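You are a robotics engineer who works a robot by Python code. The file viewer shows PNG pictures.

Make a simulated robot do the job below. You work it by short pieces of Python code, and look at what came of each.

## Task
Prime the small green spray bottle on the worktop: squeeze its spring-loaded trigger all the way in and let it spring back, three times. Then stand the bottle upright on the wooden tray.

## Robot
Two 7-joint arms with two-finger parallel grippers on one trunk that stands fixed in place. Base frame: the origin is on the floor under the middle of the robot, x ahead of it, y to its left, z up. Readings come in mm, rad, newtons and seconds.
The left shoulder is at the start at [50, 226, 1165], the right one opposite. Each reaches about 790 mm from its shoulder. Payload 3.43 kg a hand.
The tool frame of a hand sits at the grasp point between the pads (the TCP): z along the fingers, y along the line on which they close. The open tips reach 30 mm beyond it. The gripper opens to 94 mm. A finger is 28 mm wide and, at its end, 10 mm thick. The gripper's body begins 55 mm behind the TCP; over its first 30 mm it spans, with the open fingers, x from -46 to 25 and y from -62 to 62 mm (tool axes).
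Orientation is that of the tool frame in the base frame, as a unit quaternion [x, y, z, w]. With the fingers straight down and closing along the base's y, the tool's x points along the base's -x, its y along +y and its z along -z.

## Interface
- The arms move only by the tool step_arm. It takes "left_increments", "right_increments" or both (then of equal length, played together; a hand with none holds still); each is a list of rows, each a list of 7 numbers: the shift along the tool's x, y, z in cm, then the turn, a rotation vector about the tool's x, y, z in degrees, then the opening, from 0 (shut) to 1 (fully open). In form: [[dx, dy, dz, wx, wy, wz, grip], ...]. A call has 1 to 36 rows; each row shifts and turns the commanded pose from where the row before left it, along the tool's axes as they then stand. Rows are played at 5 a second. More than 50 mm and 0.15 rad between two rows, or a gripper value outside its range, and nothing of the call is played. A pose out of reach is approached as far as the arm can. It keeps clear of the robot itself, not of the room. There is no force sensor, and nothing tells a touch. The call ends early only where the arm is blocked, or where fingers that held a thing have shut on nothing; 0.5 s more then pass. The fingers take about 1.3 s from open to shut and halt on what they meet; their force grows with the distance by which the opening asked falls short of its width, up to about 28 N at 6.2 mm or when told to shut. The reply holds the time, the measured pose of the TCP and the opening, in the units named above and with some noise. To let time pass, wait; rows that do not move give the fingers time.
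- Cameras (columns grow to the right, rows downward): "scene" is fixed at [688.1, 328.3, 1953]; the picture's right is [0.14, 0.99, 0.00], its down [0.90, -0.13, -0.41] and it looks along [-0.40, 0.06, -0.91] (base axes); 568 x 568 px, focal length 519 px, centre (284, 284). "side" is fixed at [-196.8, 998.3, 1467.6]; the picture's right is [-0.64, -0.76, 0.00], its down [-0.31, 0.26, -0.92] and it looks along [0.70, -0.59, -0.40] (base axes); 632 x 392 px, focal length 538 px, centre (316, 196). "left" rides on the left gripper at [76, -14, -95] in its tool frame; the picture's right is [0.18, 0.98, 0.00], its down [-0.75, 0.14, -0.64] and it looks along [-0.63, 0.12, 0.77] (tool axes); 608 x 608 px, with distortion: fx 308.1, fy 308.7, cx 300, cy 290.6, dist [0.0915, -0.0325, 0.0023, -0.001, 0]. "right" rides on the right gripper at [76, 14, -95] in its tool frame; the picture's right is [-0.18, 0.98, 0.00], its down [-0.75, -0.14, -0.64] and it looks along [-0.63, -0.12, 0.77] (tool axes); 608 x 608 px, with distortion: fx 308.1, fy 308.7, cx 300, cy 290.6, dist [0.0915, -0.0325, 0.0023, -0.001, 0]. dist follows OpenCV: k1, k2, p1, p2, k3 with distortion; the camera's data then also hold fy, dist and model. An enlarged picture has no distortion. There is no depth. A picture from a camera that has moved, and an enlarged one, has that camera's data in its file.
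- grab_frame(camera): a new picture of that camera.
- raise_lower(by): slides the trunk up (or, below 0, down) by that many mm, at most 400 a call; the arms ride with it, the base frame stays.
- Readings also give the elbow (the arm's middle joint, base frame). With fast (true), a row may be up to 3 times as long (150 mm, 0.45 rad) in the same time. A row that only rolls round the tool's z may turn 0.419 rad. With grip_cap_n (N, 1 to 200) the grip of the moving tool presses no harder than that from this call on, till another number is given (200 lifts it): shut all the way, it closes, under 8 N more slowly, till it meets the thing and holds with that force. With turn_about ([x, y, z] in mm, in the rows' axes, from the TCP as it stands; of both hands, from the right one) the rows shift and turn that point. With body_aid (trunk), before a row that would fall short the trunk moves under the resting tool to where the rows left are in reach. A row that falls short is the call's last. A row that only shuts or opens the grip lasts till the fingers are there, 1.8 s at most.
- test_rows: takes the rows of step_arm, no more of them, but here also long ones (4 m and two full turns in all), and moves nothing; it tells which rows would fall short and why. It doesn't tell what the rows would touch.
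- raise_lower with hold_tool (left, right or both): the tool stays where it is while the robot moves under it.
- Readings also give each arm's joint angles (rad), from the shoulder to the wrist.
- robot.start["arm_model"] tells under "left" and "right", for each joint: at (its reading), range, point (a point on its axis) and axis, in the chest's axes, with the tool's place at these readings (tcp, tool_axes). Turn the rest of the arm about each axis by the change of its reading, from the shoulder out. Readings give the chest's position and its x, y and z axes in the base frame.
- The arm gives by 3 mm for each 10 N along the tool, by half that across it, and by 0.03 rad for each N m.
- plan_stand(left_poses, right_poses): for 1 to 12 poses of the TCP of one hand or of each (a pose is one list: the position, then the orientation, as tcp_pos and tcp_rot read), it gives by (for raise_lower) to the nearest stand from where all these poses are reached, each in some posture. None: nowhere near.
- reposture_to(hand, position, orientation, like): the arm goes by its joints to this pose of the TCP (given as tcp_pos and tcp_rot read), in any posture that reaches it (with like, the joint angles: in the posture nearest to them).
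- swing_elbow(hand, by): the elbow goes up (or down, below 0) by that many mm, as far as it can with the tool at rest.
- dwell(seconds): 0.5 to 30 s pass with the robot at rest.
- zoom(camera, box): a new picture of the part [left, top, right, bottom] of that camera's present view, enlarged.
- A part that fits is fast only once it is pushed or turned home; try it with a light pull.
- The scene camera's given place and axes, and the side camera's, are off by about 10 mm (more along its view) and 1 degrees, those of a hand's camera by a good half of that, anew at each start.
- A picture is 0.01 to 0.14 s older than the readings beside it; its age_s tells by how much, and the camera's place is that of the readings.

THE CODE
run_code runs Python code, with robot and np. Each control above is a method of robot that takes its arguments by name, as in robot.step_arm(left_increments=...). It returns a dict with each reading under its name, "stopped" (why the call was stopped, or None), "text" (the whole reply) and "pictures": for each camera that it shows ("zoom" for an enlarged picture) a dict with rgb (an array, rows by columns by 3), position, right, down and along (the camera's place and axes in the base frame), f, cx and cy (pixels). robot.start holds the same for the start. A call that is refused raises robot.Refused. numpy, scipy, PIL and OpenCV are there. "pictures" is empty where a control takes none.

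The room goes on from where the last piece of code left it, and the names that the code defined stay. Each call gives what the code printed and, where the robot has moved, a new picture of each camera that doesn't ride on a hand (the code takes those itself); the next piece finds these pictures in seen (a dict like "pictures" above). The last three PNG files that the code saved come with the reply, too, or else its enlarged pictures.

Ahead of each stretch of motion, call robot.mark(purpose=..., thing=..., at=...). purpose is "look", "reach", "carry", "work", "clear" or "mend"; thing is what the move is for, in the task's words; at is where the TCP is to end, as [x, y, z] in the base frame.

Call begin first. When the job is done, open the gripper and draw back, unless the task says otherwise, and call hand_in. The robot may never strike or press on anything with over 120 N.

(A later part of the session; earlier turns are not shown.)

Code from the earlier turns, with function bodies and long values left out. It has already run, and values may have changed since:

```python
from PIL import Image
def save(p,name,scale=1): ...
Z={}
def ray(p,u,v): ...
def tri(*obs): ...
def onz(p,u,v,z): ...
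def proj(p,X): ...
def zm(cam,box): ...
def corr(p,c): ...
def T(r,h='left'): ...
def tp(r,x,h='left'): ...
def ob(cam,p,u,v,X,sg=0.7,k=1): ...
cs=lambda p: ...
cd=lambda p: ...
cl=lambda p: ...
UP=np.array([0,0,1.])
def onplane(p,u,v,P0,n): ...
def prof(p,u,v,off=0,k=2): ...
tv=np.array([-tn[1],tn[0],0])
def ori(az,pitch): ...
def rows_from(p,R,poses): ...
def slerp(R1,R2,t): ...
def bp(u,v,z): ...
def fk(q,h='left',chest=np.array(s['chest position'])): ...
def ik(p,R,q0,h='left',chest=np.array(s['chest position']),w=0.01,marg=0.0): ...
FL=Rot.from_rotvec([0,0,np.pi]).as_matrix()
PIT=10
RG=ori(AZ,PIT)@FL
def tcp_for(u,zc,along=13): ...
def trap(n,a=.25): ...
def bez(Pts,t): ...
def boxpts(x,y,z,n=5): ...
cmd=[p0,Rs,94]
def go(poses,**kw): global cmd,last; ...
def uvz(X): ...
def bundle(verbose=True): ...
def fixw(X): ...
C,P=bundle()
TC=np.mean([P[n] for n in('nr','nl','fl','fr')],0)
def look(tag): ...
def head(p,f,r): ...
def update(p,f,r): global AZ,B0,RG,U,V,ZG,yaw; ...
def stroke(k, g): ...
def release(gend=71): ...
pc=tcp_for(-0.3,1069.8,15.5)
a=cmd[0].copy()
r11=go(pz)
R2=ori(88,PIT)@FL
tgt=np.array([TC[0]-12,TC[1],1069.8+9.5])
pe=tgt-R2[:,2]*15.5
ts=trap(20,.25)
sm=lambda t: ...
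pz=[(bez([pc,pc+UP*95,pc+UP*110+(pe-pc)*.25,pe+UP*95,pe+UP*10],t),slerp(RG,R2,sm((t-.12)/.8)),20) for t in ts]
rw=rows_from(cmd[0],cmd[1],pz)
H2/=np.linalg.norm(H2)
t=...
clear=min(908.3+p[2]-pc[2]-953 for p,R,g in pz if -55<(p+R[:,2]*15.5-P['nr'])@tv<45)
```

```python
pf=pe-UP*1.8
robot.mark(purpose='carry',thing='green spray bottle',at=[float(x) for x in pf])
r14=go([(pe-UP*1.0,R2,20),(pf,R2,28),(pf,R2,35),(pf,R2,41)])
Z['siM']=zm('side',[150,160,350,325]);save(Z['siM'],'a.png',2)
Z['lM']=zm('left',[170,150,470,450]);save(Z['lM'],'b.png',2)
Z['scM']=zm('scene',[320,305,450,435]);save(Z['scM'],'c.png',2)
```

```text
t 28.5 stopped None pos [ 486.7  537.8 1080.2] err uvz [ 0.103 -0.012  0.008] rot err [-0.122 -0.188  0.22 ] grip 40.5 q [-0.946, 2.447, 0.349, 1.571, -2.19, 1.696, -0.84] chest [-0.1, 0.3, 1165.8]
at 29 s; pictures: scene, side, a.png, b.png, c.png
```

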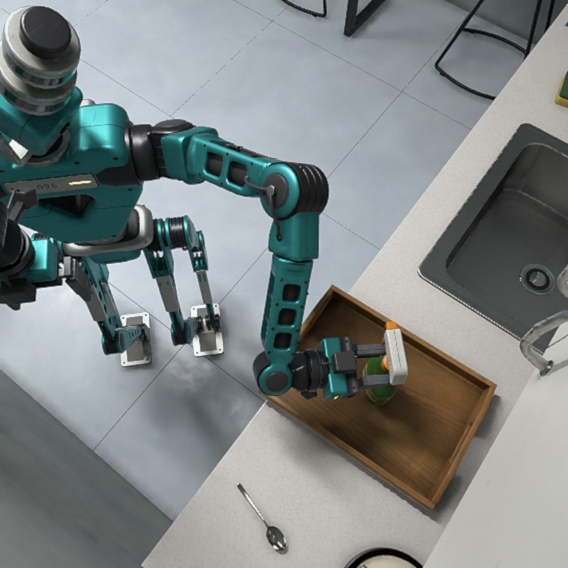

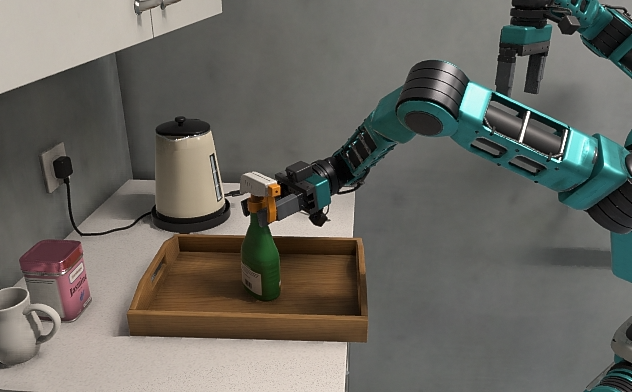

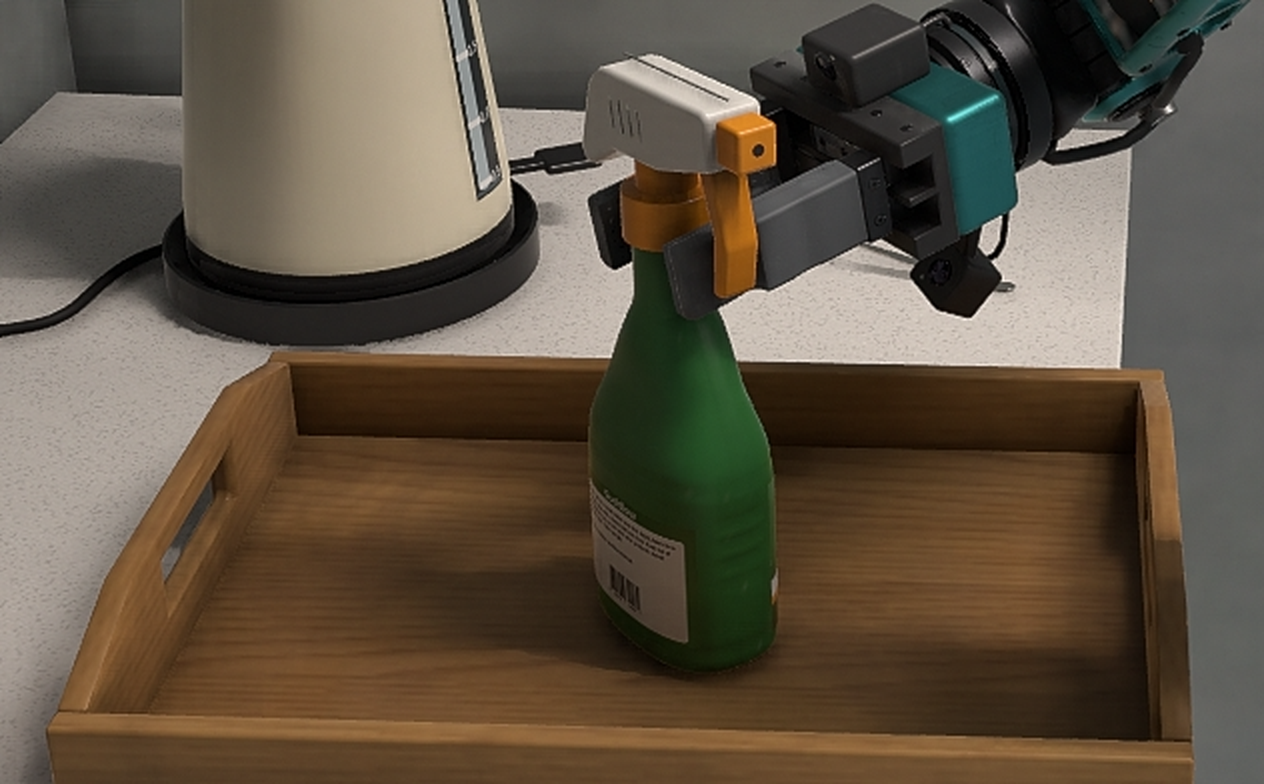

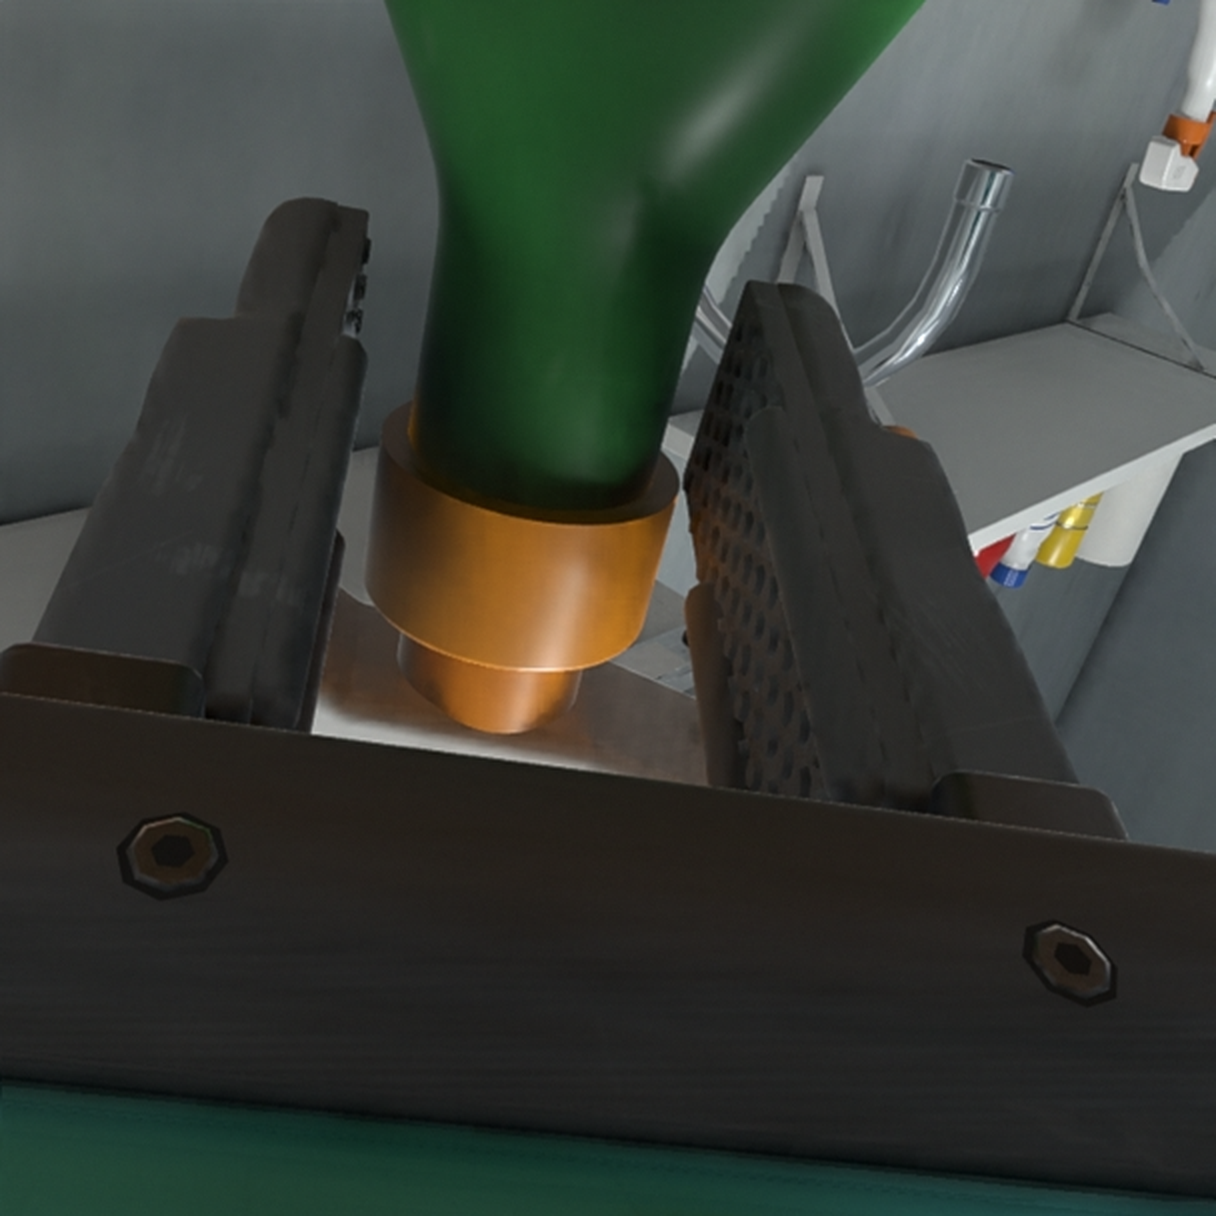

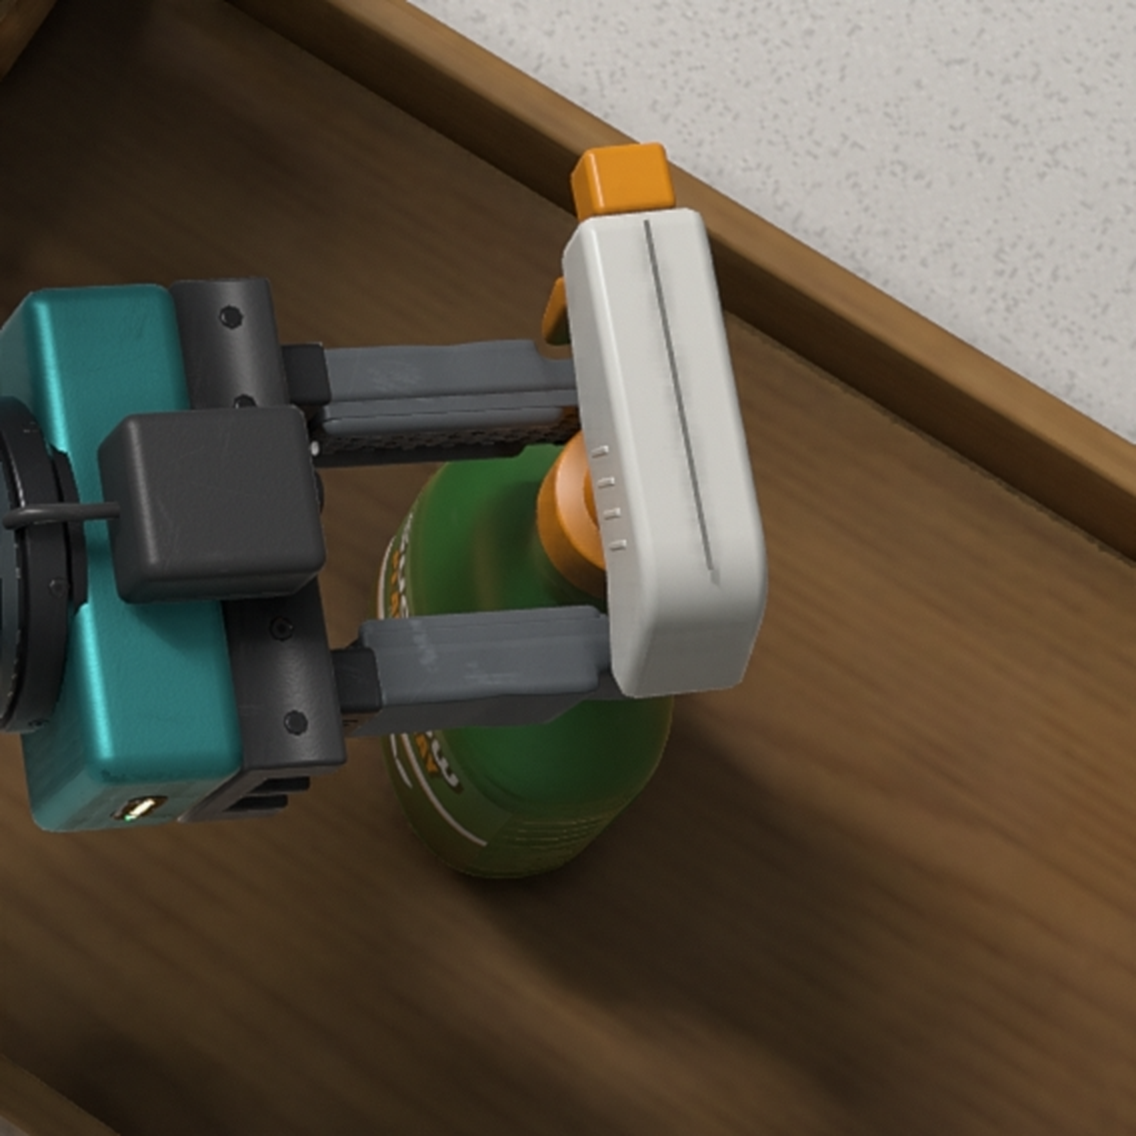

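```python
pz=[(pf-H2*d+np.array([-x,0,z]),R2,g) for d,x,z,g in [(4,0,0,41),(13,0,0,41),(26,0,0,41),(42,0,1,41),(60,3,7,52),(78,9,19,66),(95,17,34,80),(109,24,48,94),(117,28,57,94),(120,30,60,94)]]
t=robot.test_rows(left_increments=rows_from(cmd[0],cmd[1],pz))['text'];print(t)
if 'every row' in t:
    robot.mark(purpose='clear',thing='green spray bottle',at=[float(x) for x in pz[-1][0]])
    r15=go(pz)
    Z['siN']=zm('side',[115,150,385,358]);save(Z['siN'],'a.png',2)
    Z['scN']=zm('scene',[250,270,510,530]);save(Z['scN'],'b.png',2)
    Image.fromarray(np.vstack([np.hstack([Z['si'+k]['rgb'][120:392,170:540] for k in row]) for row in('CEG','DFH')])).save('c.png')
```

```text
every row is in reach
t 30.9 stopped None pos [ 452.7  416.6 1140.9] err uvz [-0.749 -0.976  0.708] rot err [-0.196  0.147 -0.252] grip 94.1 q [-0.81, 2.562, 0.532, 1.831, -1.979, 2.007, -0.766] chest [0.3, 0.2, 1165.6]
at 31 s; pictures: scene, side, a.png, b.png, c.png
```

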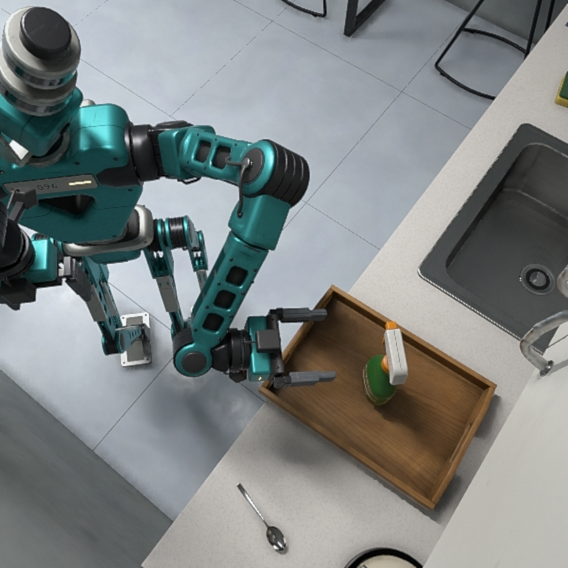

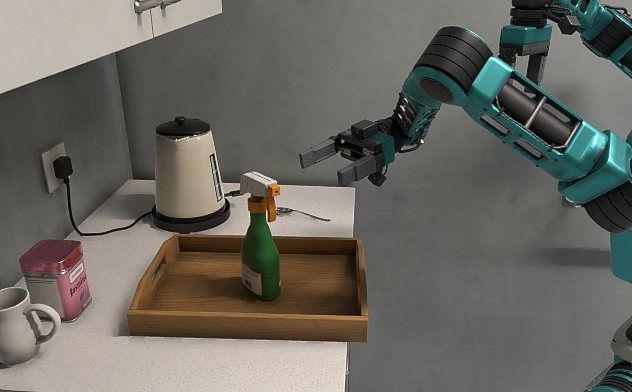

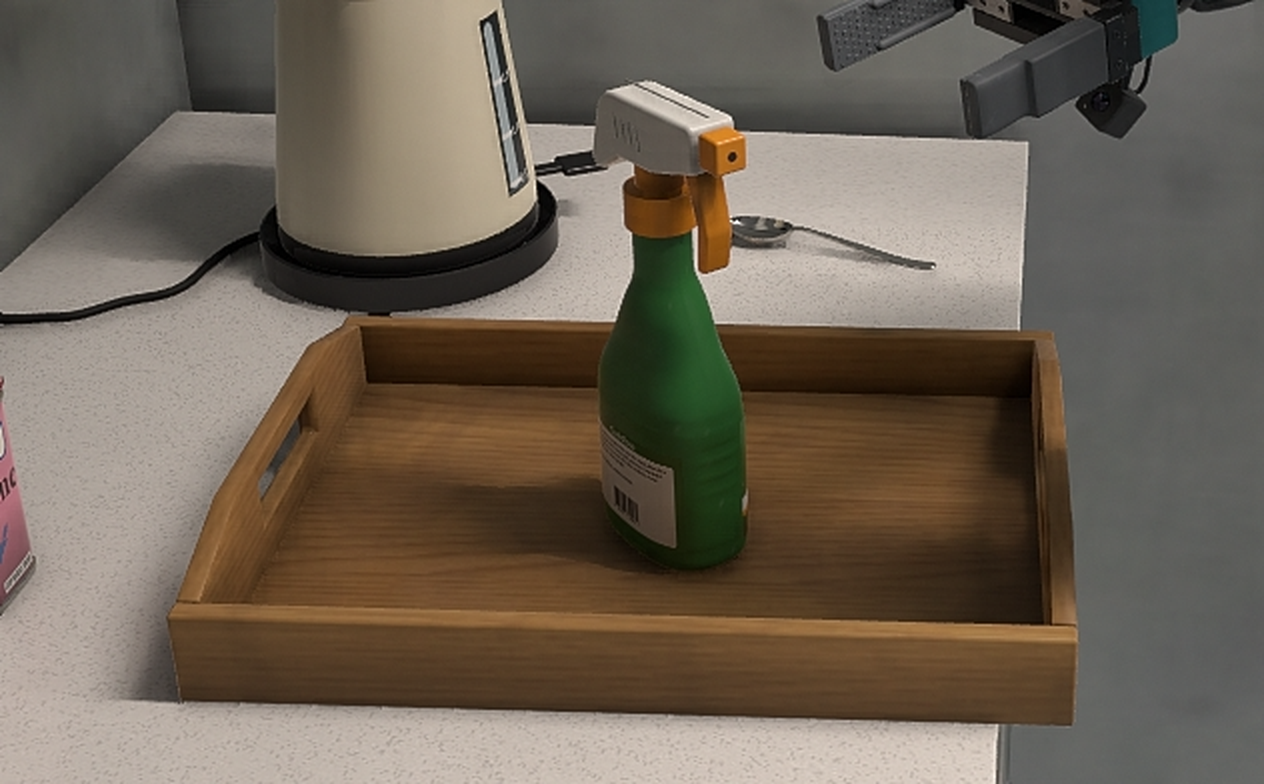

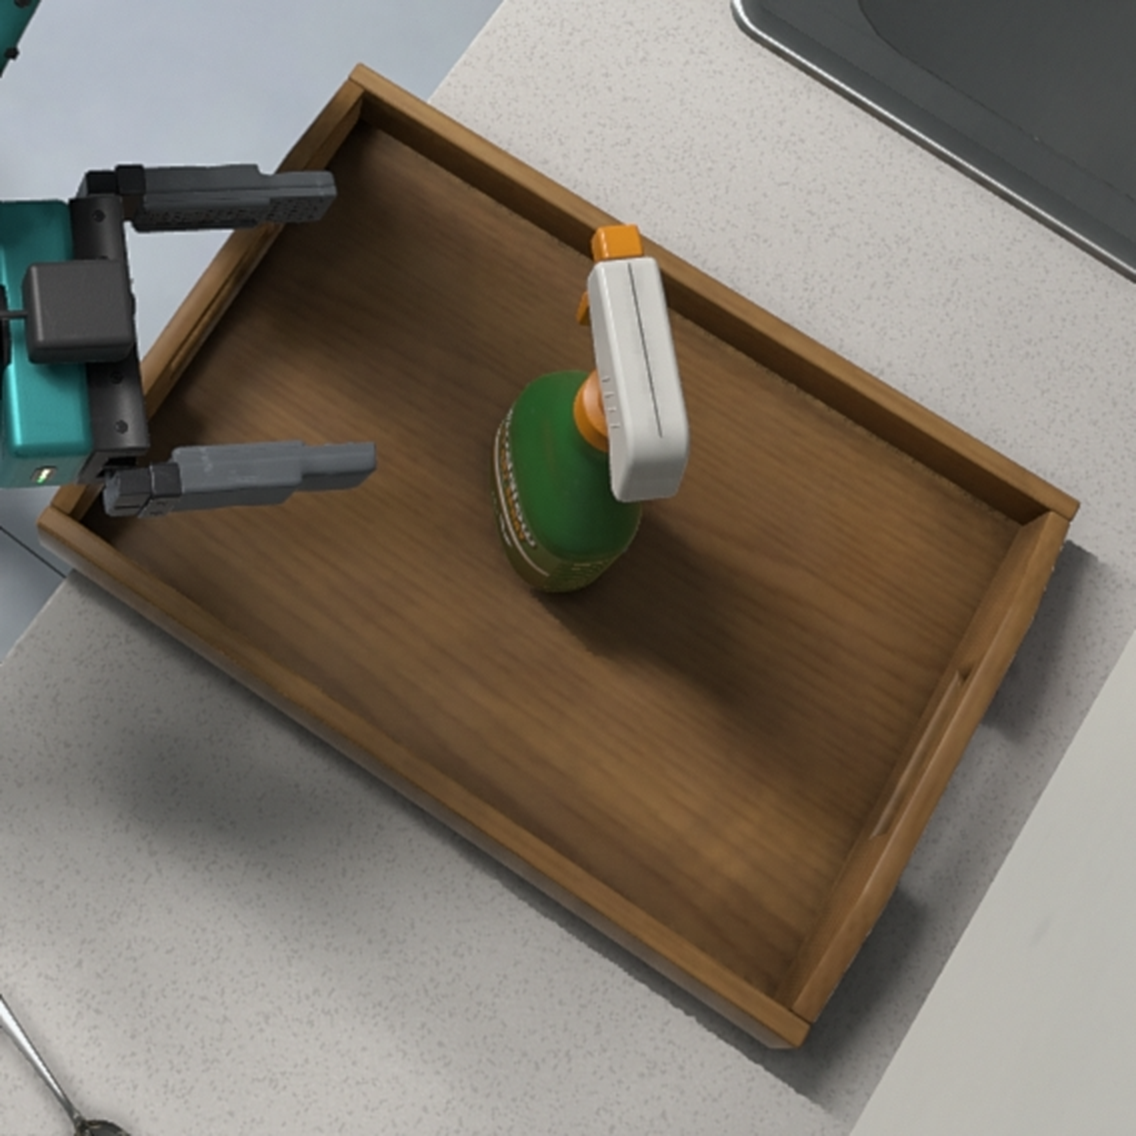

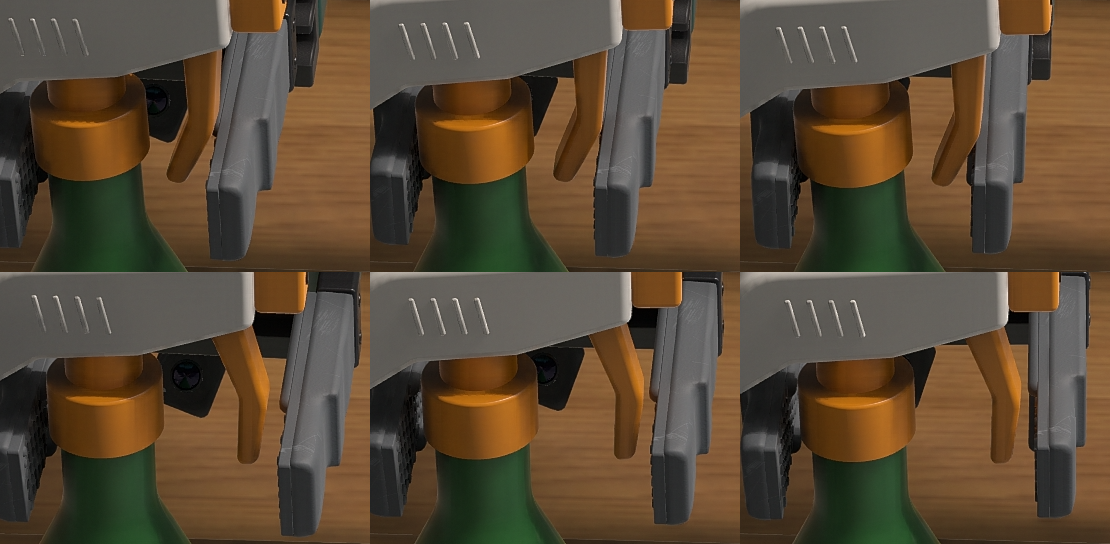

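Request:
hand_in()

```text
Handed in.
```

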